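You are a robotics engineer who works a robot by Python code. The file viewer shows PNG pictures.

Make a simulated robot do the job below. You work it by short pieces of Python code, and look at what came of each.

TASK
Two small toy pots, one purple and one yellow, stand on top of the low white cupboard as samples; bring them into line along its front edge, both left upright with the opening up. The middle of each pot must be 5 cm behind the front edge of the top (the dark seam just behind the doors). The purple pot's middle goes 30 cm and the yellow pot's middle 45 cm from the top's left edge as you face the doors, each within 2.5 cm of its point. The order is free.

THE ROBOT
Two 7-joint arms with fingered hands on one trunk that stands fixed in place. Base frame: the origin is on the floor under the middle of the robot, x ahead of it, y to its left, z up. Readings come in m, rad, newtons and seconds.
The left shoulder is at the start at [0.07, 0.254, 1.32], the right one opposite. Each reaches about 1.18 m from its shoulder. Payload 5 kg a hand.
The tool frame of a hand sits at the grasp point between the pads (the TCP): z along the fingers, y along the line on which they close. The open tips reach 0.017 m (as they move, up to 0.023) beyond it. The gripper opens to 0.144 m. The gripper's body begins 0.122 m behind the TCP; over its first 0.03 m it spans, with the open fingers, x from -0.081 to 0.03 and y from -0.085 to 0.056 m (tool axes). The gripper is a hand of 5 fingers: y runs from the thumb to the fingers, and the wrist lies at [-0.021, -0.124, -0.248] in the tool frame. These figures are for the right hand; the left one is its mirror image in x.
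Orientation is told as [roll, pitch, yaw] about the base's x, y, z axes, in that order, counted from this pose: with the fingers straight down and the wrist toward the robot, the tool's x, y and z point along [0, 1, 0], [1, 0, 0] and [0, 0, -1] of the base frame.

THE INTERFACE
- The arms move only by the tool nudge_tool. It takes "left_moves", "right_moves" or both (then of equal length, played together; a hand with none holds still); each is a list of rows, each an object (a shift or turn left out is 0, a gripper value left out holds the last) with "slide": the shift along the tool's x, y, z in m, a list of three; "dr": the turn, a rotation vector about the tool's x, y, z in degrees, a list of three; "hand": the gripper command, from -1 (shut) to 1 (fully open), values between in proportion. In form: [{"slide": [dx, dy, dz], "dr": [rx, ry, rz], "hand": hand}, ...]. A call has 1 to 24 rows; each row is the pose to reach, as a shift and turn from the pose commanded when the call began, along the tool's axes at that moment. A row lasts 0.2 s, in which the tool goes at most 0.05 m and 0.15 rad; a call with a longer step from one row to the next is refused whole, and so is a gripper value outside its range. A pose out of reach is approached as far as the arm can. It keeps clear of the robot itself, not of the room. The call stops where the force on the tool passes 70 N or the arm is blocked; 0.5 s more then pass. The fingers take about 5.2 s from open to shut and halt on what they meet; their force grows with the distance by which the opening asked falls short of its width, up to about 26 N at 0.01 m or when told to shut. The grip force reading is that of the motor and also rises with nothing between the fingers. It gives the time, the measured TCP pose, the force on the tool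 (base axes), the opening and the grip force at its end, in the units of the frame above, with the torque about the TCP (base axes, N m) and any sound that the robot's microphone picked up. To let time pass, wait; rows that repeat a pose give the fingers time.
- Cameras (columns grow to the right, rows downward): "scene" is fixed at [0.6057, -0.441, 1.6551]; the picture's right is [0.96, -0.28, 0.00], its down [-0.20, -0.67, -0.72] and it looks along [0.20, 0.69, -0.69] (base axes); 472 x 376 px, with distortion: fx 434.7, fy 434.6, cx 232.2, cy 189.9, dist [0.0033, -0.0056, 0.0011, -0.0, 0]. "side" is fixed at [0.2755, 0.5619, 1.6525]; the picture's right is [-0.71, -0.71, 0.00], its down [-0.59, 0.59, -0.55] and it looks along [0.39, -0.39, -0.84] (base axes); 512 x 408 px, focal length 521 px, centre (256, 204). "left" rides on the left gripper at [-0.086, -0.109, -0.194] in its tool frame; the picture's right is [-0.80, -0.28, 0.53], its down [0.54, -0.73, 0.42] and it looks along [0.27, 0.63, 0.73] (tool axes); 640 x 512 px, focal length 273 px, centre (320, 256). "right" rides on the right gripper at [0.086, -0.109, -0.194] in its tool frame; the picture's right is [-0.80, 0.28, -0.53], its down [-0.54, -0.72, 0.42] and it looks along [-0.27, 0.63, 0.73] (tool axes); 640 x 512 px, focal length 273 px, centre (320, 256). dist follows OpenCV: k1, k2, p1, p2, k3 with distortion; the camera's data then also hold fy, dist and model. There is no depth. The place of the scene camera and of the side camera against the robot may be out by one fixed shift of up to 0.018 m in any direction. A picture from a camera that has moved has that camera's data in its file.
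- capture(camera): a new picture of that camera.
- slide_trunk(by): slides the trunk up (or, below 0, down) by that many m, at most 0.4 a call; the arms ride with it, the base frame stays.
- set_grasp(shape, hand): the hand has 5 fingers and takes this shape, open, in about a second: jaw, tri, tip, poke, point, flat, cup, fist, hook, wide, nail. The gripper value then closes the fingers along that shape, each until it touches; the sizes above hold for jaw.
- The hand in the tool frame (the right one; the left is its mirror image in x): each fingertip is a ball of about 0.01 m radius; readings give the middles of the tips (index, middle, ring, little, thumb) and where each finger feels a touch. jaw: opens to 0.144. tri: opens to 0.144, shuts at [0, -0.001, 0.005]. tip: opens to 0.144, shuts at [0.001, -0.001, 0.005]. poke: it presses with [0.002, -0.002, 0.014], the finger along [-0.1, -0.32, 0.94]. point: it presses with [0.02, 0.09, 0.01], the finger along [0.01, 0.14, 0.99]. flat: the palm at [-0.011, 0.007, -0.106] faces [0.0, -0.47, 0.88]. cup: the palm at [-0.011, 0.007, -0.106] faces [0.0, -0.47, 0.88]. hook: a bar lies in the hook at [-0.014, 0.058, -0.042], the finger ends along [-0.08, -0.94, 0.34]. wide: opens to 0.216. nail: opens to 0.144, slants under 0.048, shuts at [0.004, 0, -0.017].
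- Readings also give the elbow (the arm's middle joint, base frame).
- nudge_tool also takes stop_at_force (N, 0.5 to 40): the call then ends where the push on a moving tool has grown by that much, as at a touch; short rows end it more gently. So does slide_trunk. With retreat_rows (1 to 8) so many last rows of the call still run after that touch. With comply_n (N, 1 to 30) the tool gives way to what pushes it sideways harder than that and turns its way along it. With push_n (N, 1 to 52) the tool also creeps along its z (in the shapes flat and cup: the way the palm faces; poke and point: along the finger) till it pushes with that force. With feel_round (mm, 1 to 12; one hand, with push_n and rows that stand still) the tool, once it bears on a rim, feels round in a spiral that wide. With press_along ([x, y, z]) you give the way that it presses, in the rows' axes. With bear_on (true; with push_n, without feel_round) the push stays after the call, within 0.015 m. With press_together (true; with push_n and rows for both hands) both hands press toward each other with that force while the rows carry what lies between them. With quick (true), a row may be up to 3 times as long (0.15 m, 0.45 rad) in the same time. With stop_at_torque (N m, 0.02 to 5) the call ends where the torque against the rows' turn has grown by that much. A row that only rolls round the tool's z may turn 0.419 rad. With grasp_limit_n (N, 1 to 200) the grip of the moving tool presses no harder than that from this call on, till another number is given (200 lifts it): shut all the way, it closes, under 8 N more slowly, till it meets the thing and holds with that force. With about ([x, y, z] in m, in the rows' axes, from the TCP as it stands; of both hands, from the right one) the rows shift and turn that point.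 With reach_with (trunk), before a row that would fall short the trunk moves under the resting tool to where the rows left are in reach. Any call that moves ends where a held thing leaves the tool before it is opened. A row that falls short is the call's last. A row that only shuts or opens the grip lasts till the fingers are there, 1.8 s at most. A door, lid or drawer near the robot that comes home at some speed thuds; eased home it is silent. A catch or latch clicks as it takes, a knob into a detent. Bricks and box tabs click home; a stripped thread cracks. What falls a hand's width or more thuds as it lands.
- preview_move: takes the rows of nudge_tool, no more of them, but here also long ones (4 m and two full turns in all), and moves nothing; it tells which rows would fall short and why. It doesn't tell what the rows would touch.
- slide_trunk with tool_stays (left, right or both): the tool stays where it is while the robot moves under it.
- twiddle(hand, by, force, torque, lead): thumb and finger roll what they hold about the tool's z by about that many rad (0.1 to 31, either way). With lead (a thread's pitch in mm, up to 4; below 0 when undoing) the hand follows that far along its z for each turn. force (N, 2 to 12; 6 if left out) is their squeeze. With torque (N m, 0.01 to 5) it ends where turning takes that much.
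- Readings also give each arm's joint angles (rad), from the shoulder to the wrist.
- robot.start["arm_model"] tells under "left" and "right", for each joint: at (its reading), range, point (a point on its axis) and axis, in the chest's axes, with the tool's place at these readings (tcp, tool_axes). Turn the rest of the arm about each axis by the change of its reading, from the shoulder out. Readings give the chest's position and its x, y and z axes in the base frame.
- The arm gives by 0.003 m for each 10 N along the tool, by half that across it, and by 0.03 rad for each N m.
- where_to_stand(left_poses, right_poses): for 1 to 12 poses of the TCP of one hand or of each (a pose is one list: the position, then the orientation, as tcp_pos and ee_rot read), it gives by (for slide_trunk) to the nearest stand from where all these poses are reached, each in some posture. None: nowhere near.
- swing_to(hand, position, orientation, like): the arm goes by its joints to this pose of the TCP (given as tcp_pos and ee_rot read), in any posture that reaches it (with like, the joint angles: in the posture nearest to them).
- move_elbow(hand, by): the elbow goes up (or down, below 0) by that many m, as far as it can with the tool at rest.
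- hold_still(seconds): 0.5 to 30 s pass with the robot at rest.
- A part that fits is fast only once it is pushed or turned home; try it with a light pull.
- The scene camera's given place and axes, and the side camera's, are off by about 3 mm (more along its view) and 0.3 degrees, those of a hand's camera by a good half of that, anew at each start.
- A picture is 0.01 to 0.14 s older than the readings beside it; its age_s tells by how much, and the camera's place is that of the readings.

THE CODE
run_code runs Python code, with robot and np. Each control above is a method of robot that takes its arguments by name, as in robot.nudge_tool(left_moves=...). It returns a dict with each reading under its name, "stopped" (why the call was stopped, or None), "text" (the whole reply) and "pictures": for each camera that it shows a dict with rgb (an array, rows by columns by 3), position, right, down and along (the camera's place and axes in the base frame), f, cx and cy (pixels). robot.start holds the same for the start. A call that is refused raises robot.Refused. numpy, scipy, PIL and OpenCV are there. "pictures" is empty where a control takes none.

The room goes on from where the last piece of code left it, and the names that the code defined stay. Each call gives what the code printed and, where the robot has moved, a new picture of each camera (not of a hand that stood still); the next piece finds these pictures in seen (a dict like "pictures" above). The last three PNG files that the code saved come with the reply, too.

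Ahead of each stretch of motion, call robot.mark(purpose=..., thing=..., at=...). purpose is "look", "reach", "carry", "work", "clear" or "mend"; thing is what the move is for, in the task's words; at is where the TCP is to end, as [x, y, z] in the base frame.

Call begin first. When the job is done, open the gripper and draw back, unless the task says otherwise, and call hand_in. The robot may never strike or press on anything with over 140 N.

Request:
begin()

```text
The code runs in /workdir/runs/start0.
t: 0.0
left_tcp_pos: [0.5977, 0.4852, 1.0772]
left_ee_rot: [-0.002, 0.002, 0.002]
left_force: [-0.6, 0.2, -0.7]
left_torque: [0.0, 0.03, 0.03]
left_grip_width: 0.1435
left_gripper_force: 0.0
left_shape: jaw
left_fingertips: [[-0.0097, 0.0812, 0.0054], [0.0163, 0.0825, 0.0057], [0.0385, 0.0833, -0.0008], [0.0608, 0.0798, -0.0264], [-0.0004, -0.083, 0.0028]]
left_joint angles: [0.124, 1.084, 0.201, 2.204, 1.016, -1.539, 0.464]
left_elbow: [0.1315, 0.6721, 1.1138]
right_tcp_pos: [0.6485, -0.1014, 1.0071]
right_ee_rot: [-0.001, 0.003, 0.002]
right_force: [0.3, -0.1, 0.2]
right_torque: [0.01, 0.0, -0.02]
right_grip_width: 0.1438
right_gripper_force: 0.1
right_shape: jaw
right_fingertips: [[0.0094, 0.0813, 0.0047], [-0.0162, 0.0817, 0.0067], [-0.0393, 0.0829, -0.0008], [-0.0616, 0.0801, -0.0258], [0.0, -0.0832, 0.0031]]
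right_joint angles: [1.005, 0.674, -1.086, 2.203, 0.628, -1.717, 1.211]
right_elbow: [0.4032, -0.5194, 1.1293]
trunk travel left (down, up): [-0.418, 0.522]
chest position: [0.0059, 0.0018, 1.3195]
chest axes: [[1.0, 0.0004, -0.0045], [-0.0004, 1.0, -0.0014], [0.0045, 0.0014, 1.0]]
at 0 s; pictures: scene, right, left, side
```

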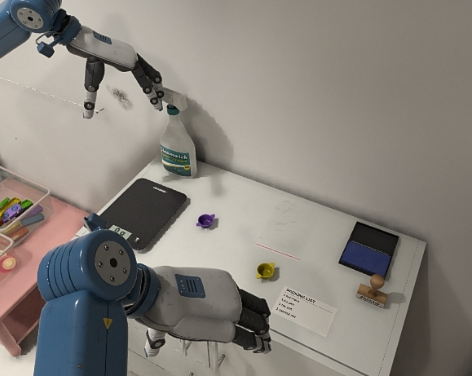

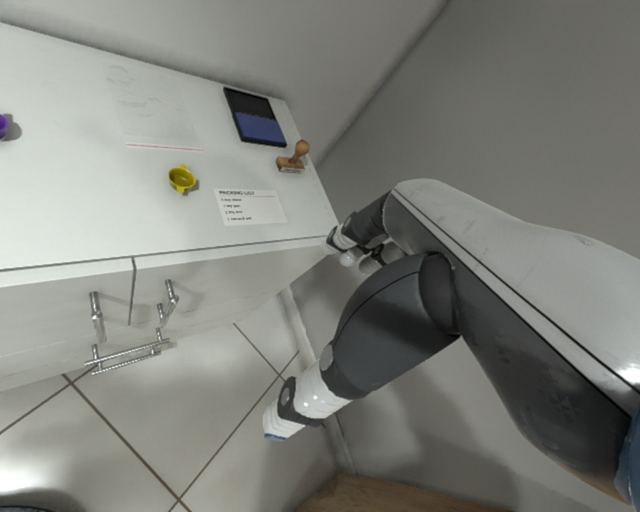

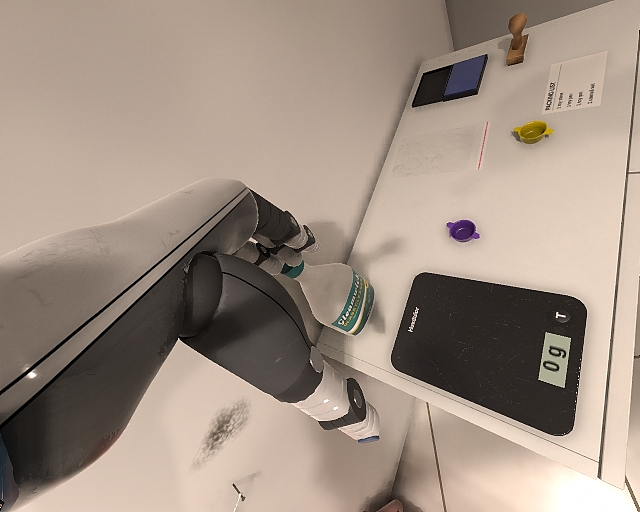

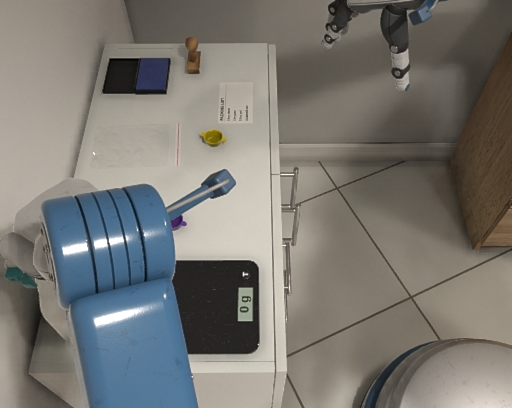

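```python
from PIL import Image
import cv2
P = robot.start["pictures"]
for k,v in P.items():
    print(k, {a:(b if a!='rgb' else b.shape) for a,b in v.items()})
print([k for k in robot.start.keys()])
print(robot.start["arm_model"])
def up(pic, name, box=None, s=3):
    im = Image.fromarray(pic['rgb'])
    if box: im = im.crop(box)
    im = im.resize((im.width*s, im.height*s), Image.BICUBIC)
    im.save(name)
up(P['scene'],'scene.png',s=3); up(P['side'],'side.png',s=3); up(P['left'],'left.png',s=2)
```

```text
scene {'position': array([ 0.6057, -0.441 ,  1.6551]), 'right': array([ 0.9593, -0.2825,  0.    ]), 'down': array([-0.1959, -0.6653, -0.7204]), 'along': array([ 0.2035,  0.691 , -0.6936]), 'f': 434.7, 'cx': 232.2, 'cy': 189.9, 'fy': 434.6, 'dist': array([ 0.0033, -0.0056,  0.0011, -0.    ,  0.    ]), 'model': 'radial', 'age_s': 0.034, 'rgb': (376, 472, 3)}
right {'position': array([ 0.5408, -0.0149,  1.2018]), 'right': array([ 0.2859, -0.7954,  0.5345]), 'down': array([-0.7256, -0.544 , -0.4214]), 'along': array([ 0.6259, -0.2674, -0.7326]), 'f': 273.0, 'cx': 320.0, 'cy': 256.0, 'age_s': 0.013, 'rgb': (512, 640, 3)}
left {'position': array([0.4901, 0.3977, 1.2705]), 'right': array([-0.2846, -0.7977, -0.5317]), 'down': array([-0.7268,  0.5412, -0.4229]), 'along': array([ 0.6251,  0.266 , -0.7338]), 'f': 273.0, 'cx': 320.0, 'cy': 256.0, 'age_s': 0.016, 'rgb': (512, 640, 3)}
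side {'position': array([0.2755, 0.5619, 1.6525]), 'right': array([-0.708 , -0.7062,  0.    ]), 'down': array([-0.5906,  0.5921, -0.5482]), 'along': array([ 0.3872, -0.3881, -0.8363]), 'f': 520.9, 'cx': 256.0, 'cy': 204.0, 'age_s': 0.044, 'rgb': (408, 512, 3)}
['stopped', 'text', 't', 'left_tcp_pos', 'left_ee_rot', 'left_force', 'left_torque', 'left_grip_width', 'left_gripper_force', 'left_shape', 'left_fingertips', 'left_joint angles', 'left_elbow', 'right_tcp_pos', 'right_ee_rot', 'right_force', 'right_torque', 'right_grip_width', 'right_gripper_force', 'right_shape', 'right_fingertips', 'right_joint angles', 'right_elbow', 'trunk travel left (down, up)', 'chest position', 'chest axes', 'pictures', 'arm_model']
{'left': {'at': [0.12444, 1.08315, 0.20141, 2.20383, 1.01508, -1.53886, 0.46391], 'range': [[-1.15192, 2.96706], [-0.40143, 2.56563], [-2.56563, 2.56563], [0.03491, 2.51327], [-2.86234, 2.86234], [-2.00713, 2.00713], [-3.00197, 3.00197]], 'point': [[0.064, 0.1698, 0.001], [0.064, 0.2518, 0.0011], [0.0725, 0.376, -0.064], [0.1256, 0.6689, -0.2052], [0.2479, 0.6339, -0.1406], [0.4621, 0.5024, 0.0113], [0.4956, 0.5025, -0.0324]], 'axis': [[0.0, -1.0, -0.0014], [0.9917, -0.0002, 0.1285], [-0.0602, -0.8841, 0.4634], [0.3096, -0.4579, -0.8334], [-0.7294, 0.4479, -0.5171], [-0.3549, -0.8939, -0.2737], [-0.6078, -0.0019, 0.7941]], 'slides': [False, False, False, False, False, False, False], 'tcp': [0.5883, 0.4816, -0.236], 'tool_axes': [[-0.0005, 1.0, 0.002], [1.0, 0.0005, 0.0076], [0.0076, 0.002, -1.0]]}, 'right': {'at': [1.00479, 0.6737, -1.08472, 2.20313, 0.62797, -1.71775, 1.21196], 'range': [[-1.15192, 2.96706], [-0.40143, 2.56563], [-2.56563, 2.56563], [0.03491, 2.51327], [-2.86234, 2.86234], [-2.00713, 2.00713], [-3.00197, 3.00197]], 'point': [[0.064, -0.1736, 0.0005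], [0.064, -0.2556, 0.0004], [0.1569, -0.3431, -0.0582], [0.3988, -0.523, -0.1912], [0.4582, -0.3984, -0.1554], [0.5129, -0.1265, -0.0587], [0.5464, -0.1264, -0.1023]], 'axis': [[0.0, -1.0, -0.0014], [-0.5325, 0.0012, -0.8464], [0.6615, -0.6233, -0.4171], [0.2241, -0.3664, 0.9031], [0.1864, 0.9257, 0.3293], [0.7433, -0.352, 0.5688], [0.6082, 0.0017, -0.7938]], 'slides': [False, False, False, False, False, False, False], 'tcp': [0.6392, -0.1046, -0.3058], 'tool_axes': [[-0.0003, 1.0, 0.0019], [1.0, 0.0003, 0.008], [0.008, 0.0019, -1.0]]}}
at 0 s; pictures: scene.png, side.png, left.png
```

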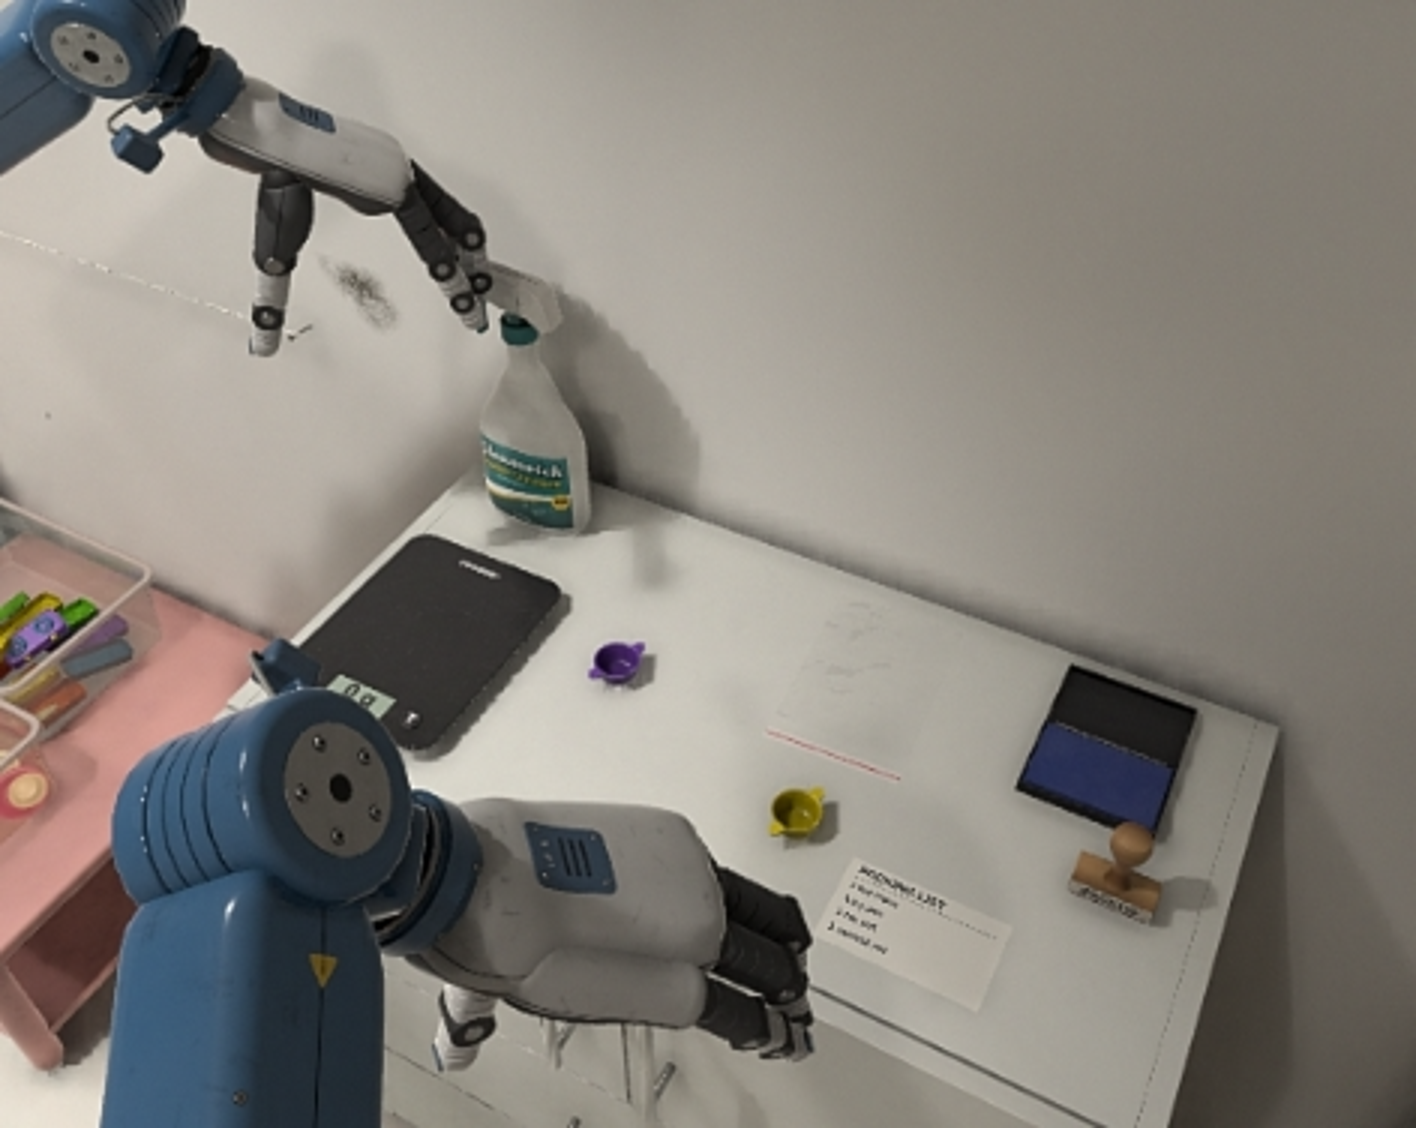

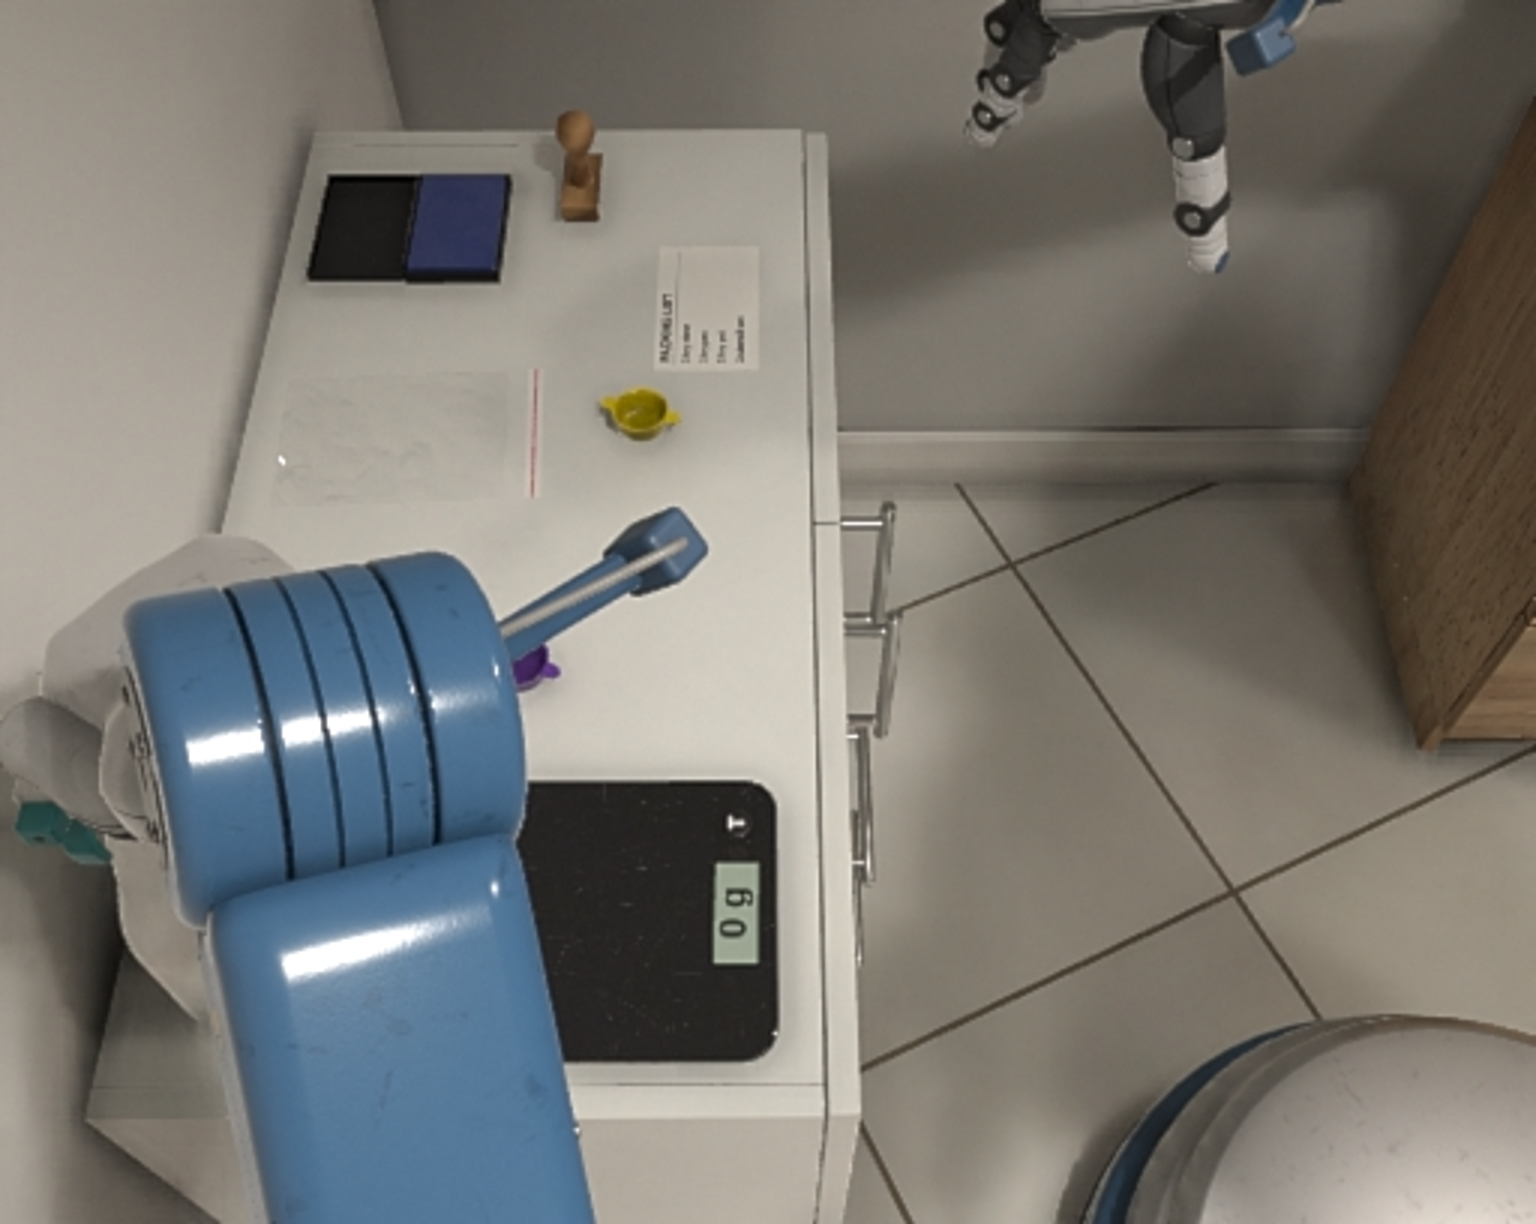

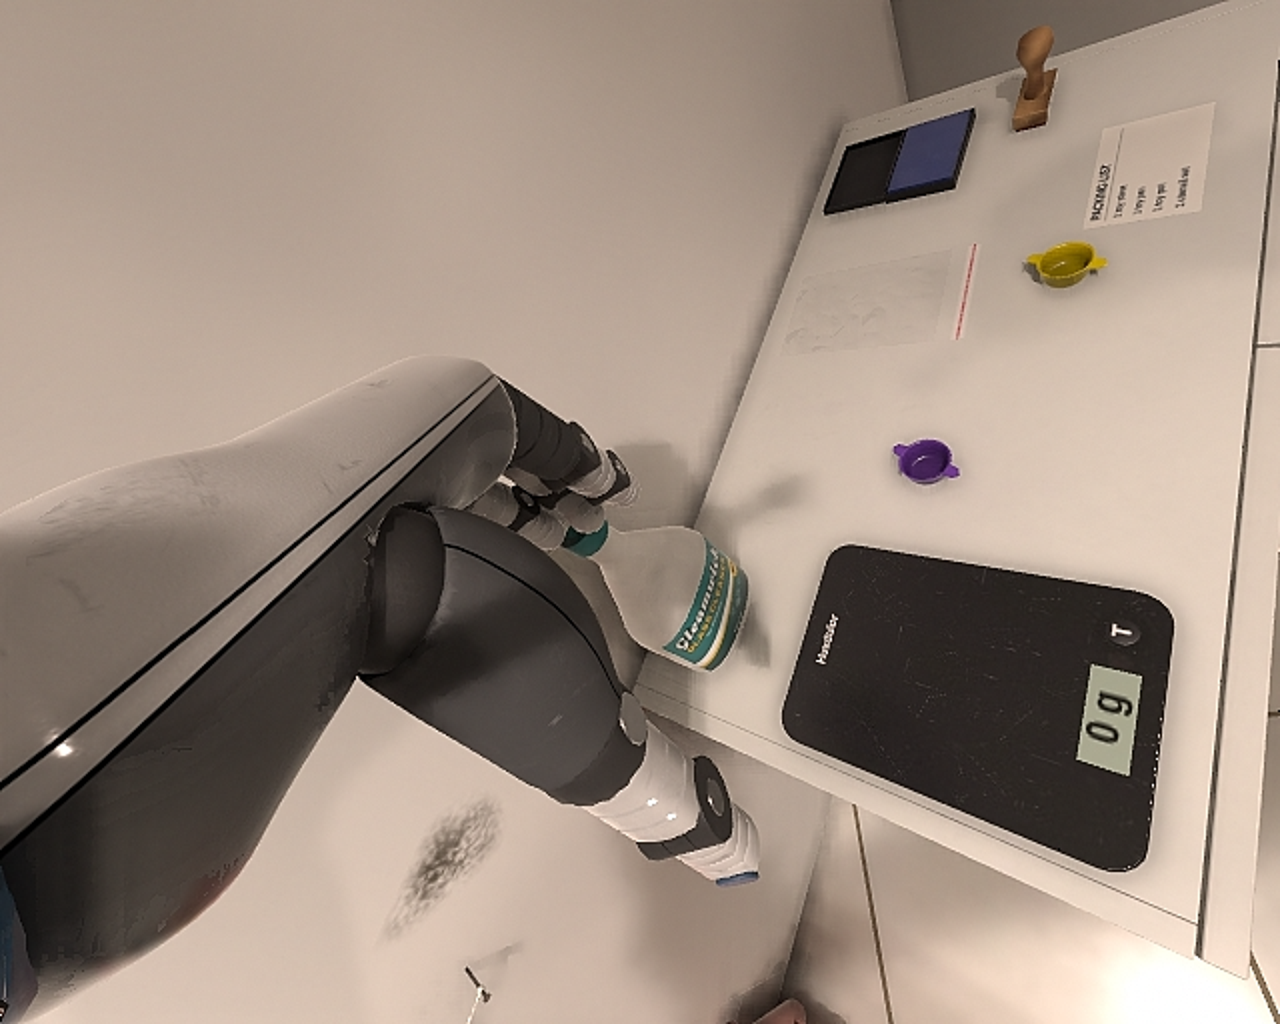

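```python
from PIL import ImageDraw
def grid(pic, name, box, s=6, step=10):
    im = Image.fromarray(pic['rgb']).crop(box)
    im = im.resize((im.width*s, im.height*s), Image.BICUBIC)
    d = ImageDraw.Draw(im)
    for u in range((box[0]//step+1)*step, box[2], step):
        x=(u-box[0]+0.5)*s
        d.line([(x,0),(x,8)], fill=(255,0,0)); d.text((x-8,9), str(u), fill=(255,0,0))
    for v in range((box[1]//step+1)*step, box[3], step):
        y=(v-box[1]+0.5)*s
        d.line([(0,y),(8,y)], fill=(255,0,0)); d.text((10,y-5), str(v), fill=(255,0,0))
    im.save(name)
up(P['right'],'r.png',box=(0,40,360,340),s=4)
up(P['left'],'l1.png',box=(380,0,640,260),s=5)
up(P['left'],'l2.png',box=(380,252,640,512),s=5)
```

```text
at 0 s; pictures: r.png, l1.png, l2.png
```

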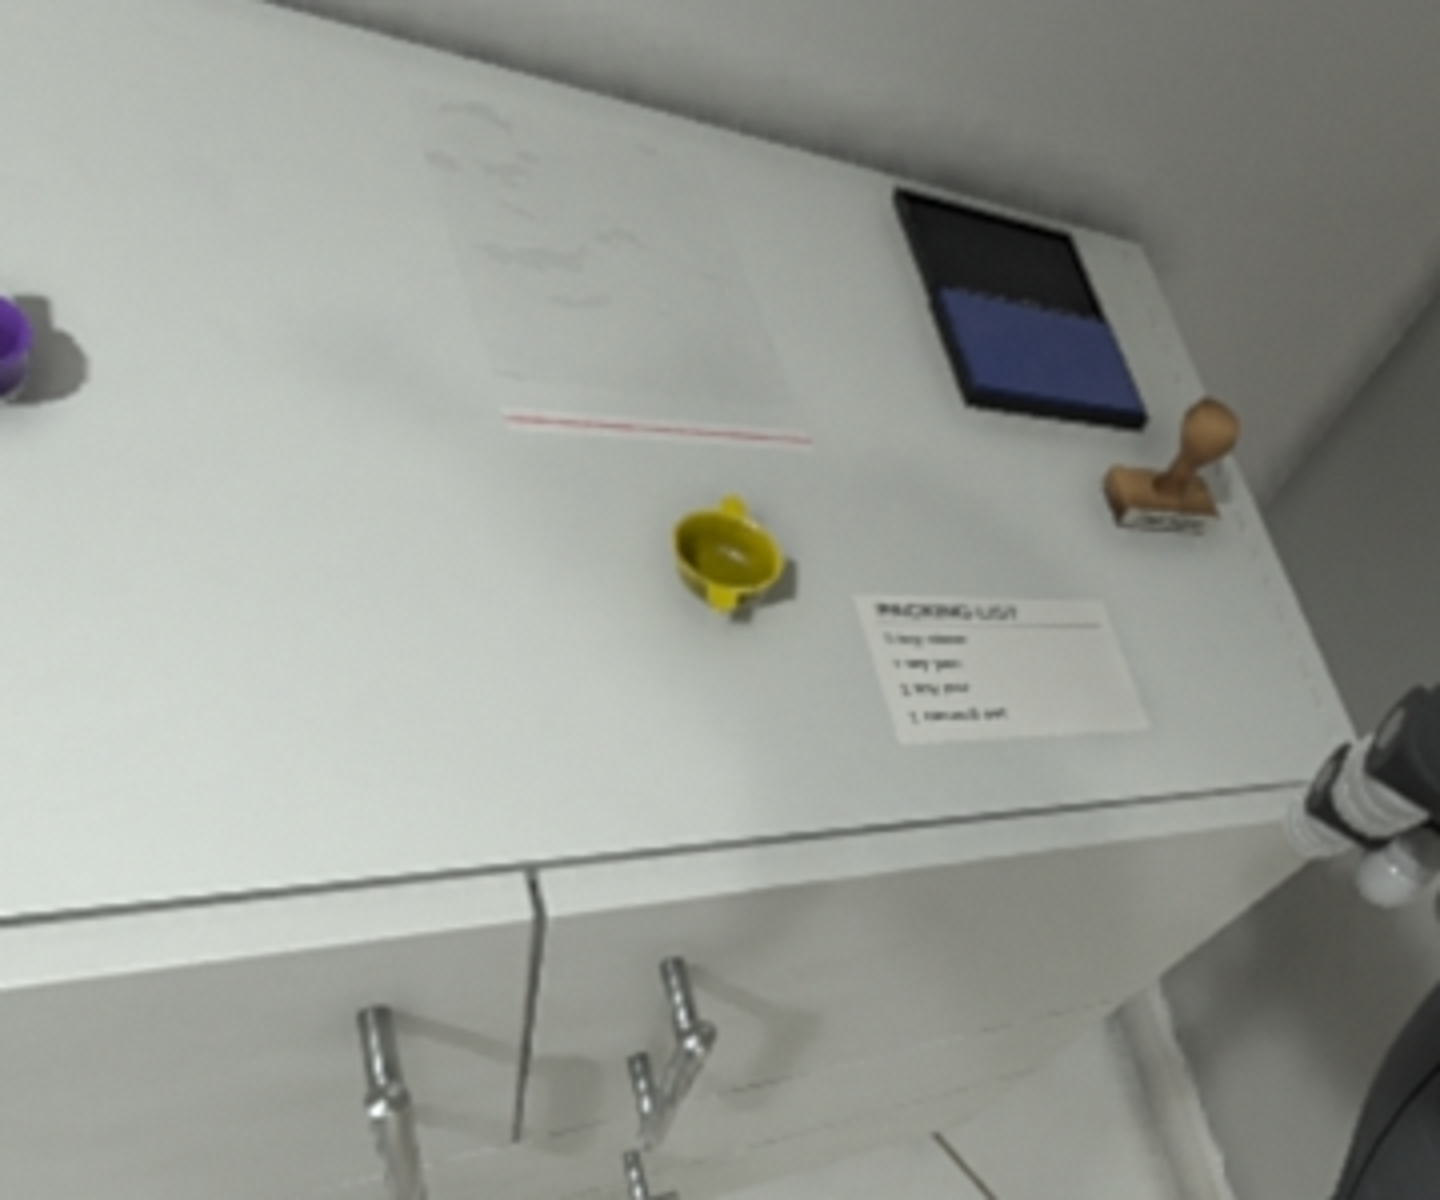

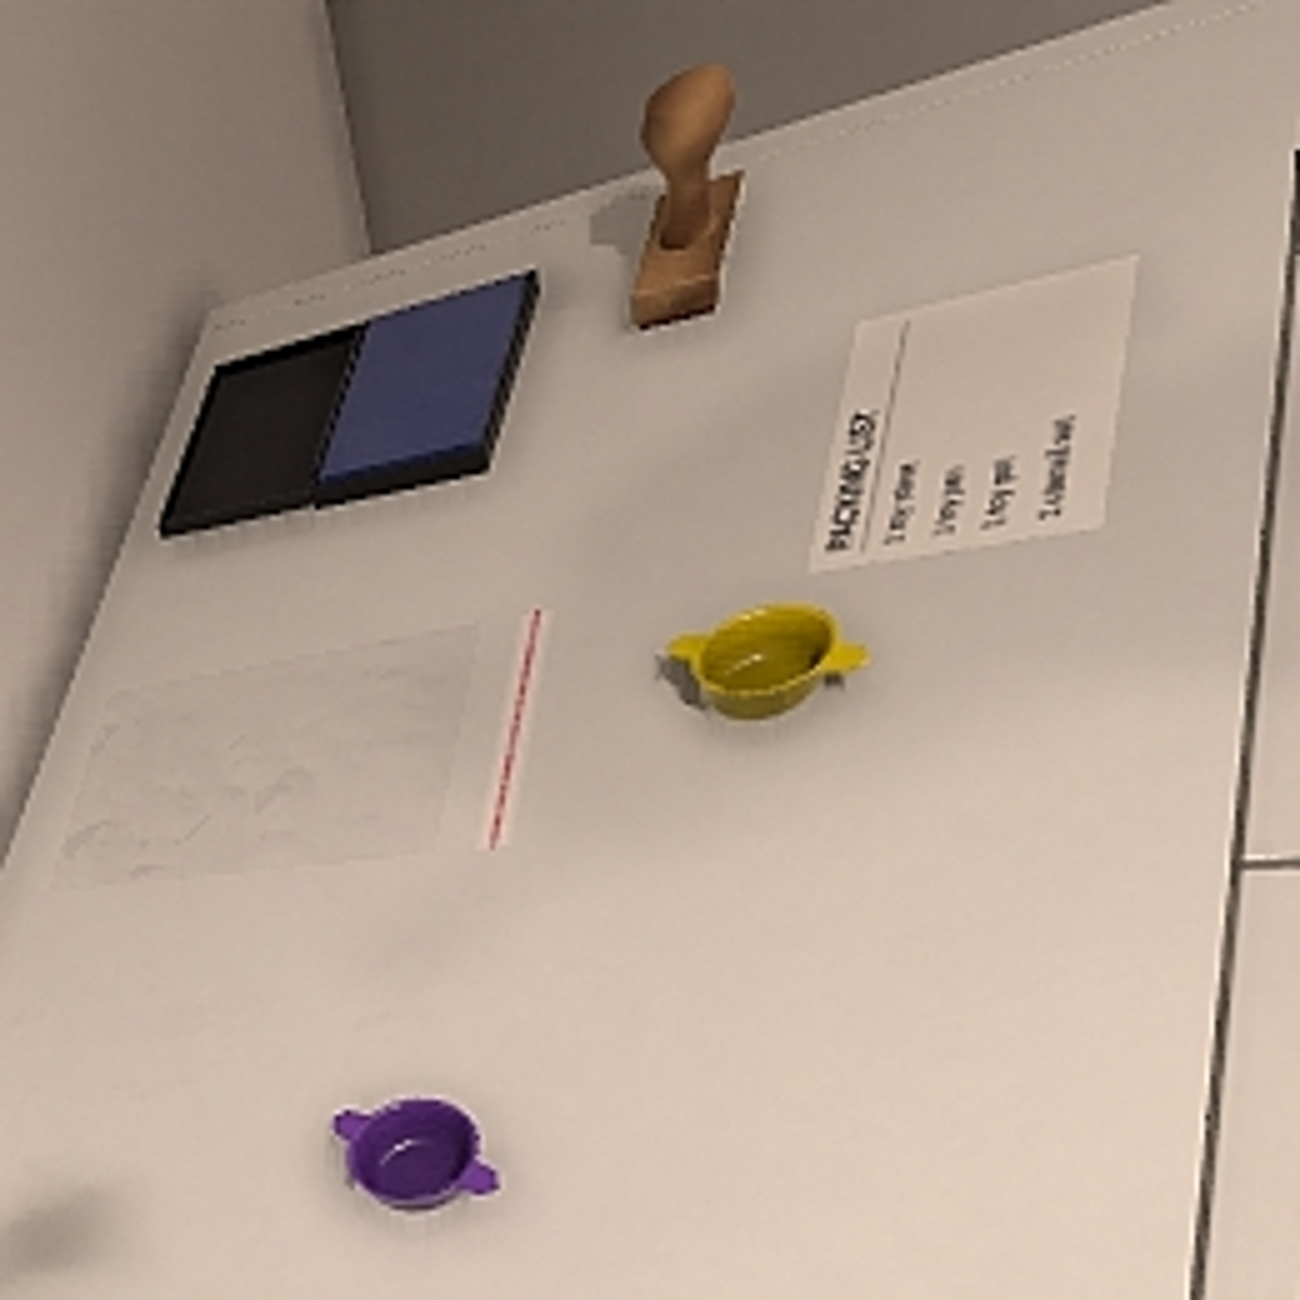

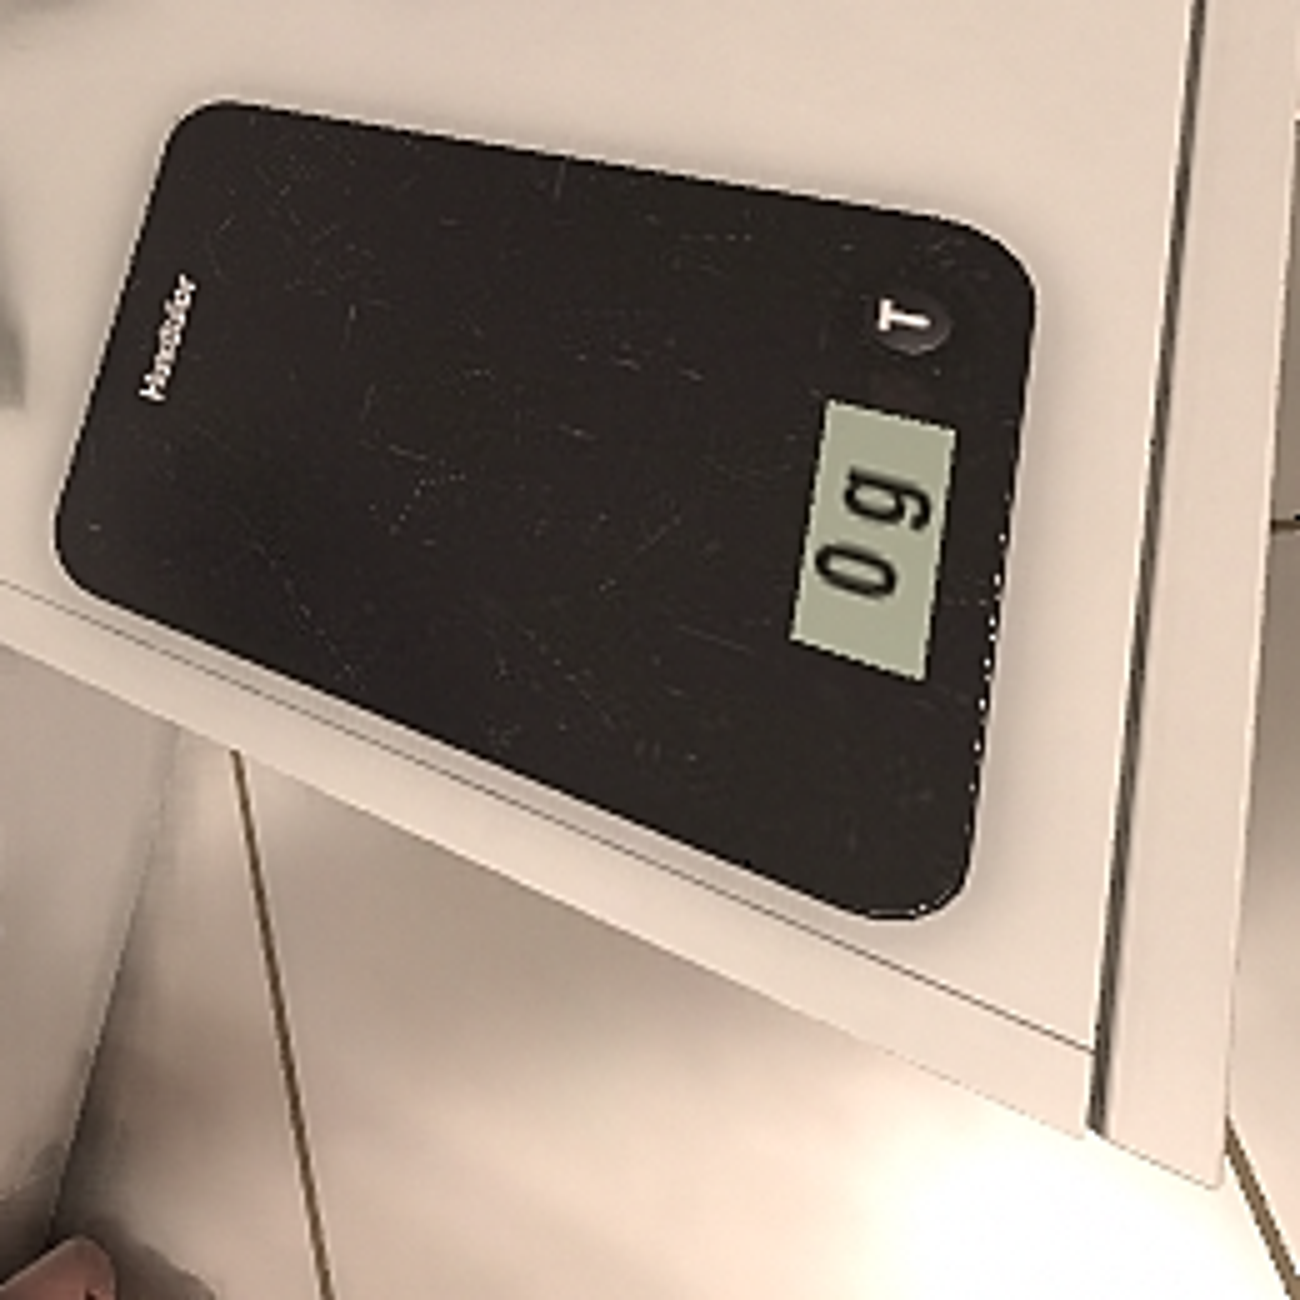

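```python
from scipy.optimize import least_squares
from scipy.spatial.transform import Rotation as Rot
np.set_printoptions(precision=4, suppress=True)
def ray(p,u,v):
    x=(u-p['cx'])/p['f']; y=(v-p['cy'])/p.get('fy',p['f'])
    if 'dist' in p:
        K=np.array([[p['f'],0,p['cx']],[0,p['fy'],p['cy']],[0,0,1]])
        x,y=cv2.undistortPoints(np.array([[[u,v]]],float),K,np.array(p['dist'],float))[0,0]
    d=np.array(p['along'])+x*np.array(p['right'])+y*np.array(p['down'])
    return np.array(p['position']), d/np.linalg.norm(d)
def proj(p,X):
    d=np.array(X)-p['position']; z=d@p['along']
    return np.stack([p['cx']+p['f']*(d@p['right'])/z, p['cy']+p.get('fy',p['f'])*(d@p['down'])/z],-1)
def tri(rays):
    A=np.zeros((3,3));b=np.zeros(3)
    for o,d in rays:
        M=np.eye(3)-np.outer(d,d);A+=M;b+=M@o
    X=np.linalg.solve(A,b)
    return X,[float(np.linalg.norm(np.cross(X-o,d))) for o,d in rays]
def onz(p,u,v,z):
    o,d=ray(p,u,v); return o+d*(z-o[2])/d[2]
L1=lambda x,y:(380+x/5,y/5); L2=lambda x,y:(380+x/5,252+y/5); R1=lambda x,y:(x/4,40+y/4); S3=lambda x,y:(x/3,y/3)
obs={
'cTL':dict(left=L1(808,573),right=R1(852,597),side=S3(654,369),scene=S3(853,857)),
'cTR':dict(left=L1(857,322),right=R1(1104,601),side=S3(659,247),scene=S3(1013,926)),
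'cBR':dict(left=L1(1139,255),right=R1(1151,728),side=S3(759,247),scene=S3(979,1010)),
'cBL':dict(left=L1(1103,527),right=R1(901,744),side=S3(759,369)),
'rL':dict(left=L1(492,849),right=R1(506,418),side=S3(533,497),scene=S3(767,732)),
'rR':dict(left=L1(539,609),right=R1(812,441),side=S3(537,369),scene=S3(901,779)),
'gap':dict(left=L1(1240,863),right=R1(531,868),side=S3(813,523)),
'BR':dict(left=L1(212,313),right=R1(1140,243),side=S3(315,131),scene=S3(1279,727)),
'FL':dict(left=L2(1087,1138),side=S3(826,1116)),
'BL':dict(left=(633/2,692/2),side=S3(87,1120)),
'yel':dict(left=L1(768,651),right=R1(728,551),side=S3(640,410),scene=S3(797,810)),
'yelHf':dict(left=L1(871,657),right=R1(722,613),side=S3(681,420),scene=S3(772,835)),
'yelHb':dict(left=L1(667,646),right=R1(734,495),side=S3(600,402),scene=S3(821,788)),
'pur':dict(left=L1(415,1150),scene=S3(617,661)),
'purHf':dict(left=L1(499,1187),scene=S3(590,676),side=S3(560,673)),
'purHb':dict(left=L1(334,1117),scene=S3(644,645)),
'T':dict(left=L2(903,316),scene=S3(412,718),side=S3(737,823)),
}
for k,o in obs.items():
    X,e=tri([ray(P[c],*uv) for c,uv in o.items()])
    s=''
    if 'left' in o and 'right' in o:
        s=tri([ray(P[c],*o[c]) for c in('left','right')])
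    print(k,X,np.round(e,4),s)
```

```text
cTL [0.8785 0.0709 0.797 ] [0.0051 0.0032 0.0032 0.0045] (array([0.8714, 0.0698, 0.8013]), [0.0005322721085208276, 0.0005322721085207016])
cTR [ 0.9697 -0.0188  0.797 ] [0.0055 0.0022 0.0038 0.0048] (array([ 0.9621, -0.0195,  0.8016]), [0.00017295084755622578, 0.00017295084755608885])
cBR [ 0.9151 -0.0725  0.7977] [0.0059 0.0024 0.0032 0.0063] (array([ 0.9065, -0.0715,  0.8035]), [3.0276697642618038e-05, 3.0276697642705893e-05])
cBL [0.822  0.0173 0.7989] [0.0036 0.001  0.0043] (array([0.8184, 0.0164, 0.8024]), [0.00023506837269158656, 0.00023506837269158856])
rL [0.8547 0.2088 0.7944] [0.005  0.0021 0.0021 0.0046] (array([0.8482, 0.207 , 0.7995]), [0.0006207335786537899, 0.0006207335786535895])
rR [0.9426 0.1295 0.7956] [0.0057 0.0021 0.0033 0.0053] (array([0.9346, 0.1278, 0.801 ]), [3.5302806281923797e-05, 3.530280628154223e-05])
gap [0.6987 0.0875 0.7969] [0.0042 0.001  0.005 ] (array([0.6959, 0.0857, 0.8005]), [0.0005340102757010322, 0.0005340102757008982])
BR [1.27   0.0893 0.7952] [0.0058 0.0018 0.0028 0.005 ] (array([1.2579, 0.0881, 0.7998]), [0.0001205759557966391, 0.00012057595579665496])
FL [0.4169 0.3716 0.8036] [0.0034 0.0034] 
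BL [0.7136 0.6594 0.7715] [0.0006 0.0006] 
yel [0.846  0.1126 0.8145] [0.0063 0.0021 0.0037 0.0051] (array([0.8387, 0.1108, 0.8199]), [0.0004991363268642597, 0.0004991363268644381])
yelHf [0.8202 0.0977 0.8131] [0.0061 0.0024 0.0037 0.005 ] (array([0.813 , 0.0963, 0.819 ]), [0.00010970749944044206, 0.00010970749944054118])
yelHb [0.8724 0.1275 0.8141] [0.0052 0.0018 0.0034 0.0042] (array([0.8663, 0.1255, 0.8185]), [5.889459481929495e-05, 5.8894594819278605e-05])
pur [0.7501 0.3033 0.8151] [0.0041 0.0041] 
purHf [0.7236 0.2942 0.8135] [0.006  0.0045 0.0025] 
purHb [0.778  0.3156 0.8146] [0.0034 0.0034] 
T [0.5708 0.2892 0.8169] [0.0059 0.0048 0.0026]
at 0 s; pictures: none, as the robot has not moved
```

```python
cams=['left','right','side','scene']
flat=['cTL','cTR','cBR','cBL','rL','rR','gap','BR','FL']
names=[k for k in obs if k!='BL']
def adj(p,t,r):
    q=dict(p); R=Rot.from_rotvec(r).as_matrix()
    q['position']=np.array(p['position'])+t
    for a in('right','down','along'): q[a]=R@np.array(p[a])
    return q
X0=np.array([tri([ray(P[c],*uv) for c,uv in obs[k].items()])[0] for k in names])
def res(x):
    C={c:adj(P[c],x[6*i:6*i+3],x[6*i+3:6*i+6]) for i,c in enumerate(cams)}
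    zt=x[24]; X=x[25:].reshape(-1,3); r=[]
    for k,Xk in zip(names,X):
        for c,uv in obs[k].items():
            o,d=ray(C[c],*uv); w=Xk-o; w/=np.linalg.norm(w)
            r+=list((w-d)*C[c]['f']/0.45)
        if k in flat: r.append((Xk[2]-zt)/0.0007)
    for i,c in enumerate(cams):
        st,sr=(0.0012,0.002) if i<2 else (0.01,0.0035)
        r+=list(x[6*i:6*i+3]/st)+list(x[6*i+3:6*i+6]/sr)
    return np.array(r)
s=least_squares(res,np.r_[np.zeros(24),0.8,X0.ravel()])
x=s.x; print(s.cost, x[:24].reshape(4,6), x[24])
cov=np.linalg.inv(s.jac.T@s.jac); print('sd z',np.sqrt(cov[24,24]))
XX=dict(zip(names,x[25:].reshape(-1,3)))
for k in names: print(k,XX[k])
C={c:adj(P[c],x[6*i:6*i+3],x[6*i+3:6*i+6]) for i,c in enumerate(cams)}
ZT=x[24]
# seam points
sp=[onz(C['left'],*L2(1093,1128),ZT),onz(C['left'],*L2(1193,10),ZT),onz(C['left'],*L1(1237,863),ZT),onz(C['left'],*L1(1286,270),ZT),
    onz(C['right'],*R1(0,918),ZT),onz(C['right'],*R1(1300,782),ZT),onz(C['side'],*S3(803,131),ZT),onz(C['side'],*S3(827,1114),ZT)]
sp=np.array(sp);print(sp)
m=sp.mean(0);U=np.linalg.svd(sp-m)[2][0]; U=U*np.sign(U[0]); V=np.cross([0,0,1],U)
print(U,V,np.degrees(np.arctan2(U[1],U[0])),(sp-m)@V)
le=np.array([onz(C['left'],*L2(1085,1138),ZT),onz(C['left'],*L2(0,640),ZT),onz(C['left'],633/2,692/2,ZT),onz(C['side'],*S3(826,1116),ZT),onz(C['side'],*S3(590,1117),ZT),onz(C['side'],*S3(87,1120),ZT)])
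print((le-m)@U,(le-m)@V)
O=m+U*np.mean((le-m)@U); print('O',O)
uv=lambda X:np.array([(X-O)@U,(X-O)@V,X[2]-ZT])
for k in names: print(k,uv(XX[k]))
def topview(p,name,z=None,ur=(-0.05,0.85),vr=(-0.08,0.45),ppm=1600,marks=()):
    z=ZT if z is None else z
    us=np.arange(ur[0],ur[1],1/ppm); vs=np.arange(vr[1],vr[0],-1/ppm)
    G=O+us[None,:,None]*U+vs[:,None,None]*V; G[...,2]=z
    q=proj(p,G)-0.5
    im=cv2.remap(p['rgb'],q[...,0].astype('f4'),q[...,1].astype('f4'),cv2.INTER_CUBIC)
    f=lambda a,b:(int((a-ur[0])*ppm),int((vr[1]-b)*ppm))
    for a,b in [(0.3,0.05),(0.45,0.05)]:
        cv2.circle(im,f(a,b),int(0.025*ppm),(255,0,0),1); cv2.drawMarker(im,f(a,b),(255,0,0),cv2.MARKER_CROSS,8)
    for a,b in [(0,0)]+list(marks): cv2.drawMarker(im,f(a,b),(0,200,0),cv2.MARKER_CROSS,14)
    if name: Image.fromarray(im).save(name)
    return im
topview(C['left'],'t1.png');topview(C['side'],'t2.png');
```

```text
11.85196321698357 [[ 0.0005  0.0002 -0.0005  0.001  -0.0007  0.0011]
 [-0.0004 -0.      0.0005 -0.0002 -0.0006  0.0001]
 [-0.0031 -0.005   0.0013 -0.0001  0.0004 -0.0006]
 [-0.0077 -0.0027  0.0005  0.0017  0.0027 -0.0012]] 0.7996061346581949
sd z 0.0025502843188092436
cTL [0.8734 0.0701 0.7999]
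cTR [ 0.9643 -0.0192  0.7997]
cBR [ 0.9104 -0.0726  0.7999]
cBL [0.8206 0.0161 0.7999]
rL [0.8489 0.2073 0.7993]
rR [0.9366 0.1285 0.7995]
gap [0.6969 0.0865 0.7994]
BR [1.262  0.0885 0.7994]
FL [0.4157 0.3686 0.7996]
yel [0.8409 0.1117 0.818 ]
yelHf [0.8153 0.0969 0.8165]
yelHb [0.8671 0.1264 0.8176]
pur [0.7448 0.3039 0.8175]
purHf [0.7178 0.2927 0.8182]
purHb [0.7727 0.3162 0.8172]
T [0.5662 0.2875 0.821 ]
[[ 0.4169  0.3667  0.7996]
 [ 0.6056  0.1797  0.7996]
 [ 0.6971  0.0869  0.7996]
 [ 0.8682 -0.0817  0.7996]
 [ 0.615   0.1712  0.7996]
 [ 0.9404 -0.1555  0.7996]
 [ 0.9792 -0.1936  0.7996]
 [ 0.416   0.3672  0.7996]]
[ 0.7084 -0.7059 -0.    ] [ 0.7059  0.7084 -0.    ] -44.89856383756162 [-0.0003  0.0005 -0.0006  0.0007  0.0011 -0.0007 -0.0002 -0.0005]
[-0.3911 -0.3915 -0.3834 -0.3906 -0.3907 -0.3913] [0.0007 0.256  0.3987 0.     0.1273 0.3982]
O [0.4162 0.3677 0.7996]
cTL [0.5339 0.1119 0.0002]
cTR [0.6613 0.1128 0.0001]
cBR [0.6609 0.0369 0.0003]
cBL [0.5347 0.0364 0.0003]
rL [ 0.4197  0.1917 -0.0003]
rR [ 0.5375  0.1979 -0.0001]
gap [ 0.3974 -0.0011 -0.0002]
BR [ 0.7962  0.3992 -0.0003]
FL [-0.001   0.0002  0.    ]
yel [0.4815 0.1184 0.0184]
yelHf [0.4738 0.0899 0.0169]
yelHb [0.4897 0.1473 0.018 ]
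pur [0.2778 0.1867 0.0179]
purHf [0.2666 0.1597 0.0186]
purHb [0.2889 0.2151 0.0176]
T [0.1629 0.049  0.0214]
at 0 s; pictures: t1.png, t2.png
```

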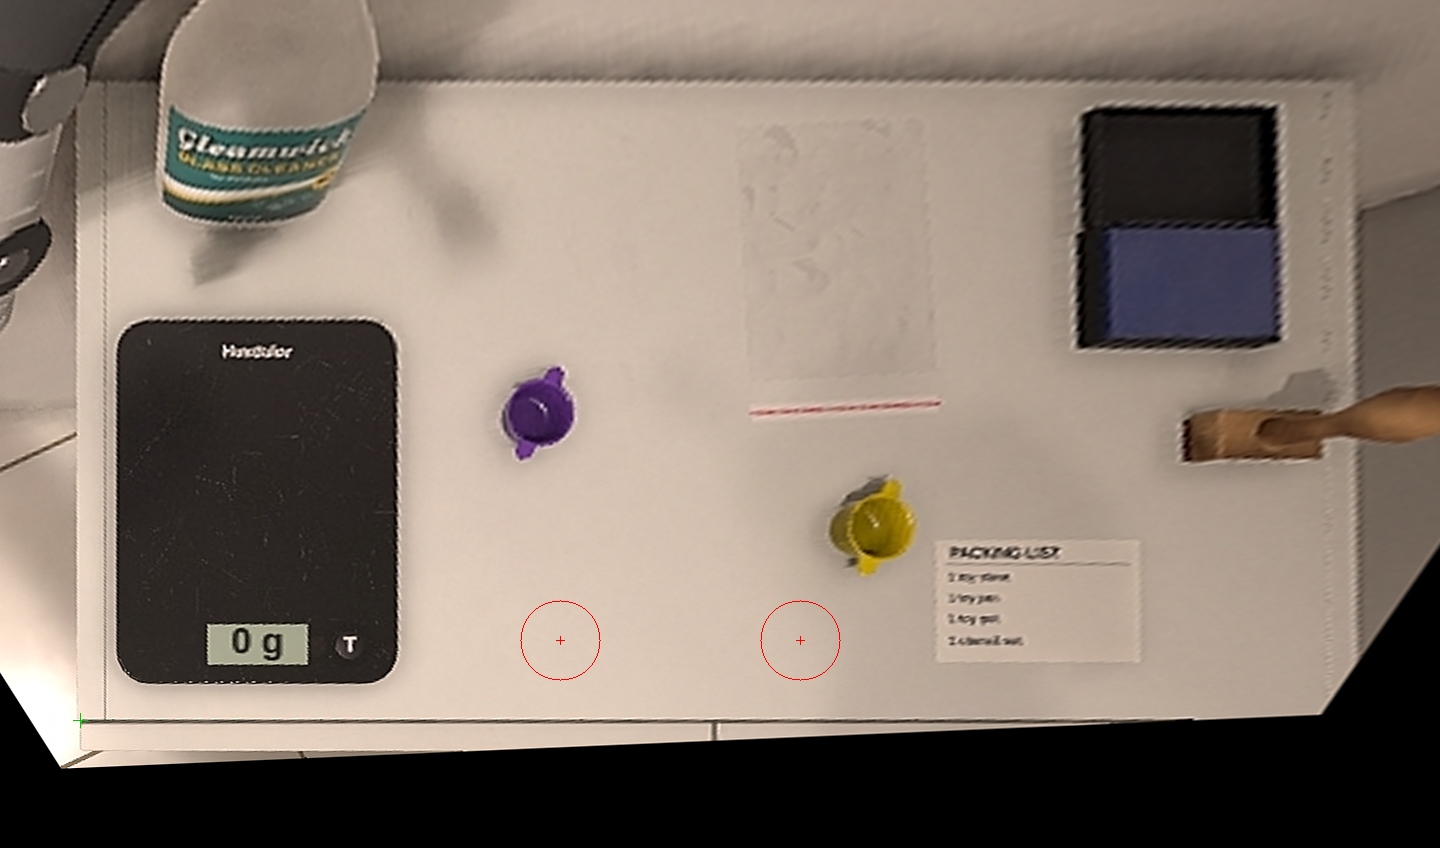

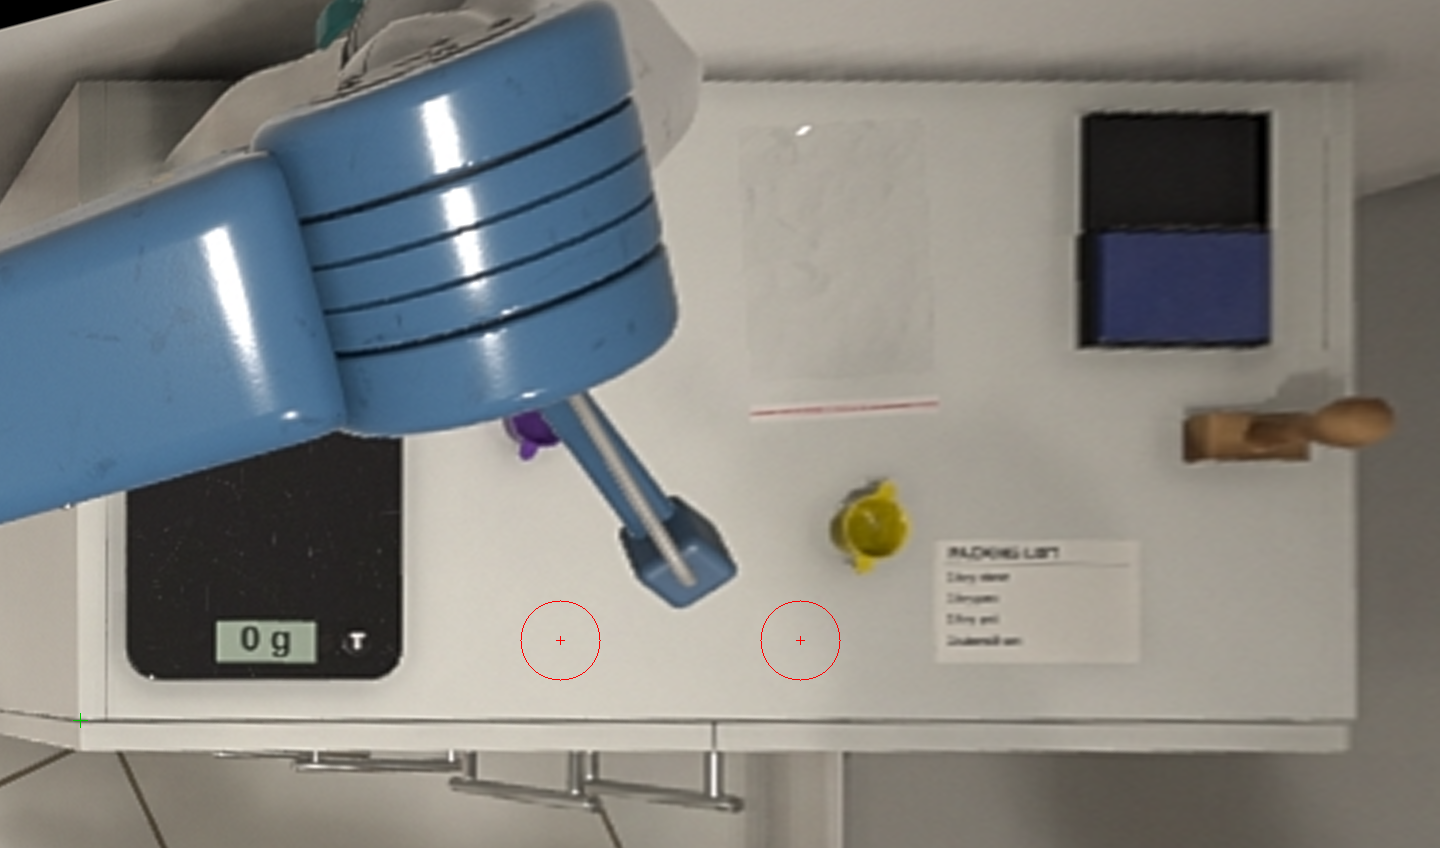

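```python
O=O-0.0012*U; O[2]=ZT
W=lambda a,b,h=0:O+a*U+b*V+np.array([0,0,h])
print('goals',W(.3,.05),W(.45,.05))
cap=tri([ray(C['scene'],*S3(520,330)),ray(C['left'],587/2,538/2),ray(C['side'],*S3(62,832))]);print(cap,uv(cap[0]))
# head points assuming the bottle's plane v=const
for px in [(548,284),(490,263),(560,325)]:
    o,d=ray(C['scene'],*S3(*px)); t=(uv(cap[0])[1]-(o-O)@V)/(d@V); print(uv(o+t*d))
ims=[]
for k in('pur','yel'):
    a,b,_=uv(XX[k]); row=[]
    for c in('left','right','scene','side'):
        im=topview(C[c],None,z=ZT+0.0185,ur=(a-0.04,a+0.04),vr=(b-0.04,b+0.04),ppm=4500,marks=[(a,b)])[:358,:358].copy()
        cv2.circle(im,(180,180),90,(0,255,0),1); row.append(im)
    ims.append(np.hstack(row))
Image.fromarray(np.vstack(ims)).save('pots.png')
R0=np.array([[0,1,0],[1,0,0],[0,0,-1.]]).T
def Rof(rpy): return Rot.from_euler('xyz',rpy).as_matrix()@R0
def rows_for(p0,Ra,poses):
    out=[]
    for p,R,h in poses:
        r={'slide':list(map(float,Ra.T@(np.array(p)-p0))),'dr':list(map(float,np.degrees(Rot.from_matrix(Ra.T@R).as_rotvec())))}
        if h is not None: r['hand']=float(h)
        out.append(r)
    return out
cmdp=np.array(robot.start['left_tcp_pos']); cmdR=Rof(robot.start['left_ee_rot'])
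Ry=lambda d:Rof([0,0,np.radians(d)])
pv=robot.preview_move(left_moves=rows_for(cmdp,cmdR,[(XX['pur']+[0,0,.07],Ry(-55),None),(XX['pur']+[0,0,.005],Ry(-55),None),(W(.3,.05,.023),Ry(-55),None),(XX['yel']+[0,0,.005],Ry(-55),None),(W(.45,.05,.023),Ry(-55),None)]))
print(pv['text'])
```

```text
goals [0.6631 0.1922 0.7996] [0.7694 0.0864 0.7996]
(array([0.7289, 0.557 , 0.9932]), [0.004970762300245833, 0.014058511652986895, 0.010937004869870122]) [0.0891 0.3548 0.1936]
[0.1212 0.3548 0.255 ]
[0.0611 0.3548 0.2587]
[0.13   0.3548 0.2161]
every row is in reach
left fingertips at the last pose, as now bent (base frame): [[0.807, 0.014, 0.818], [0.828, 0.027, 0.817], [0.848, 0.039, 0.823], [0.864, 0.054, 0.849], [0.721, 0.153, 0.82]]
at 0 s; pictures: scene, side, pots.png
```

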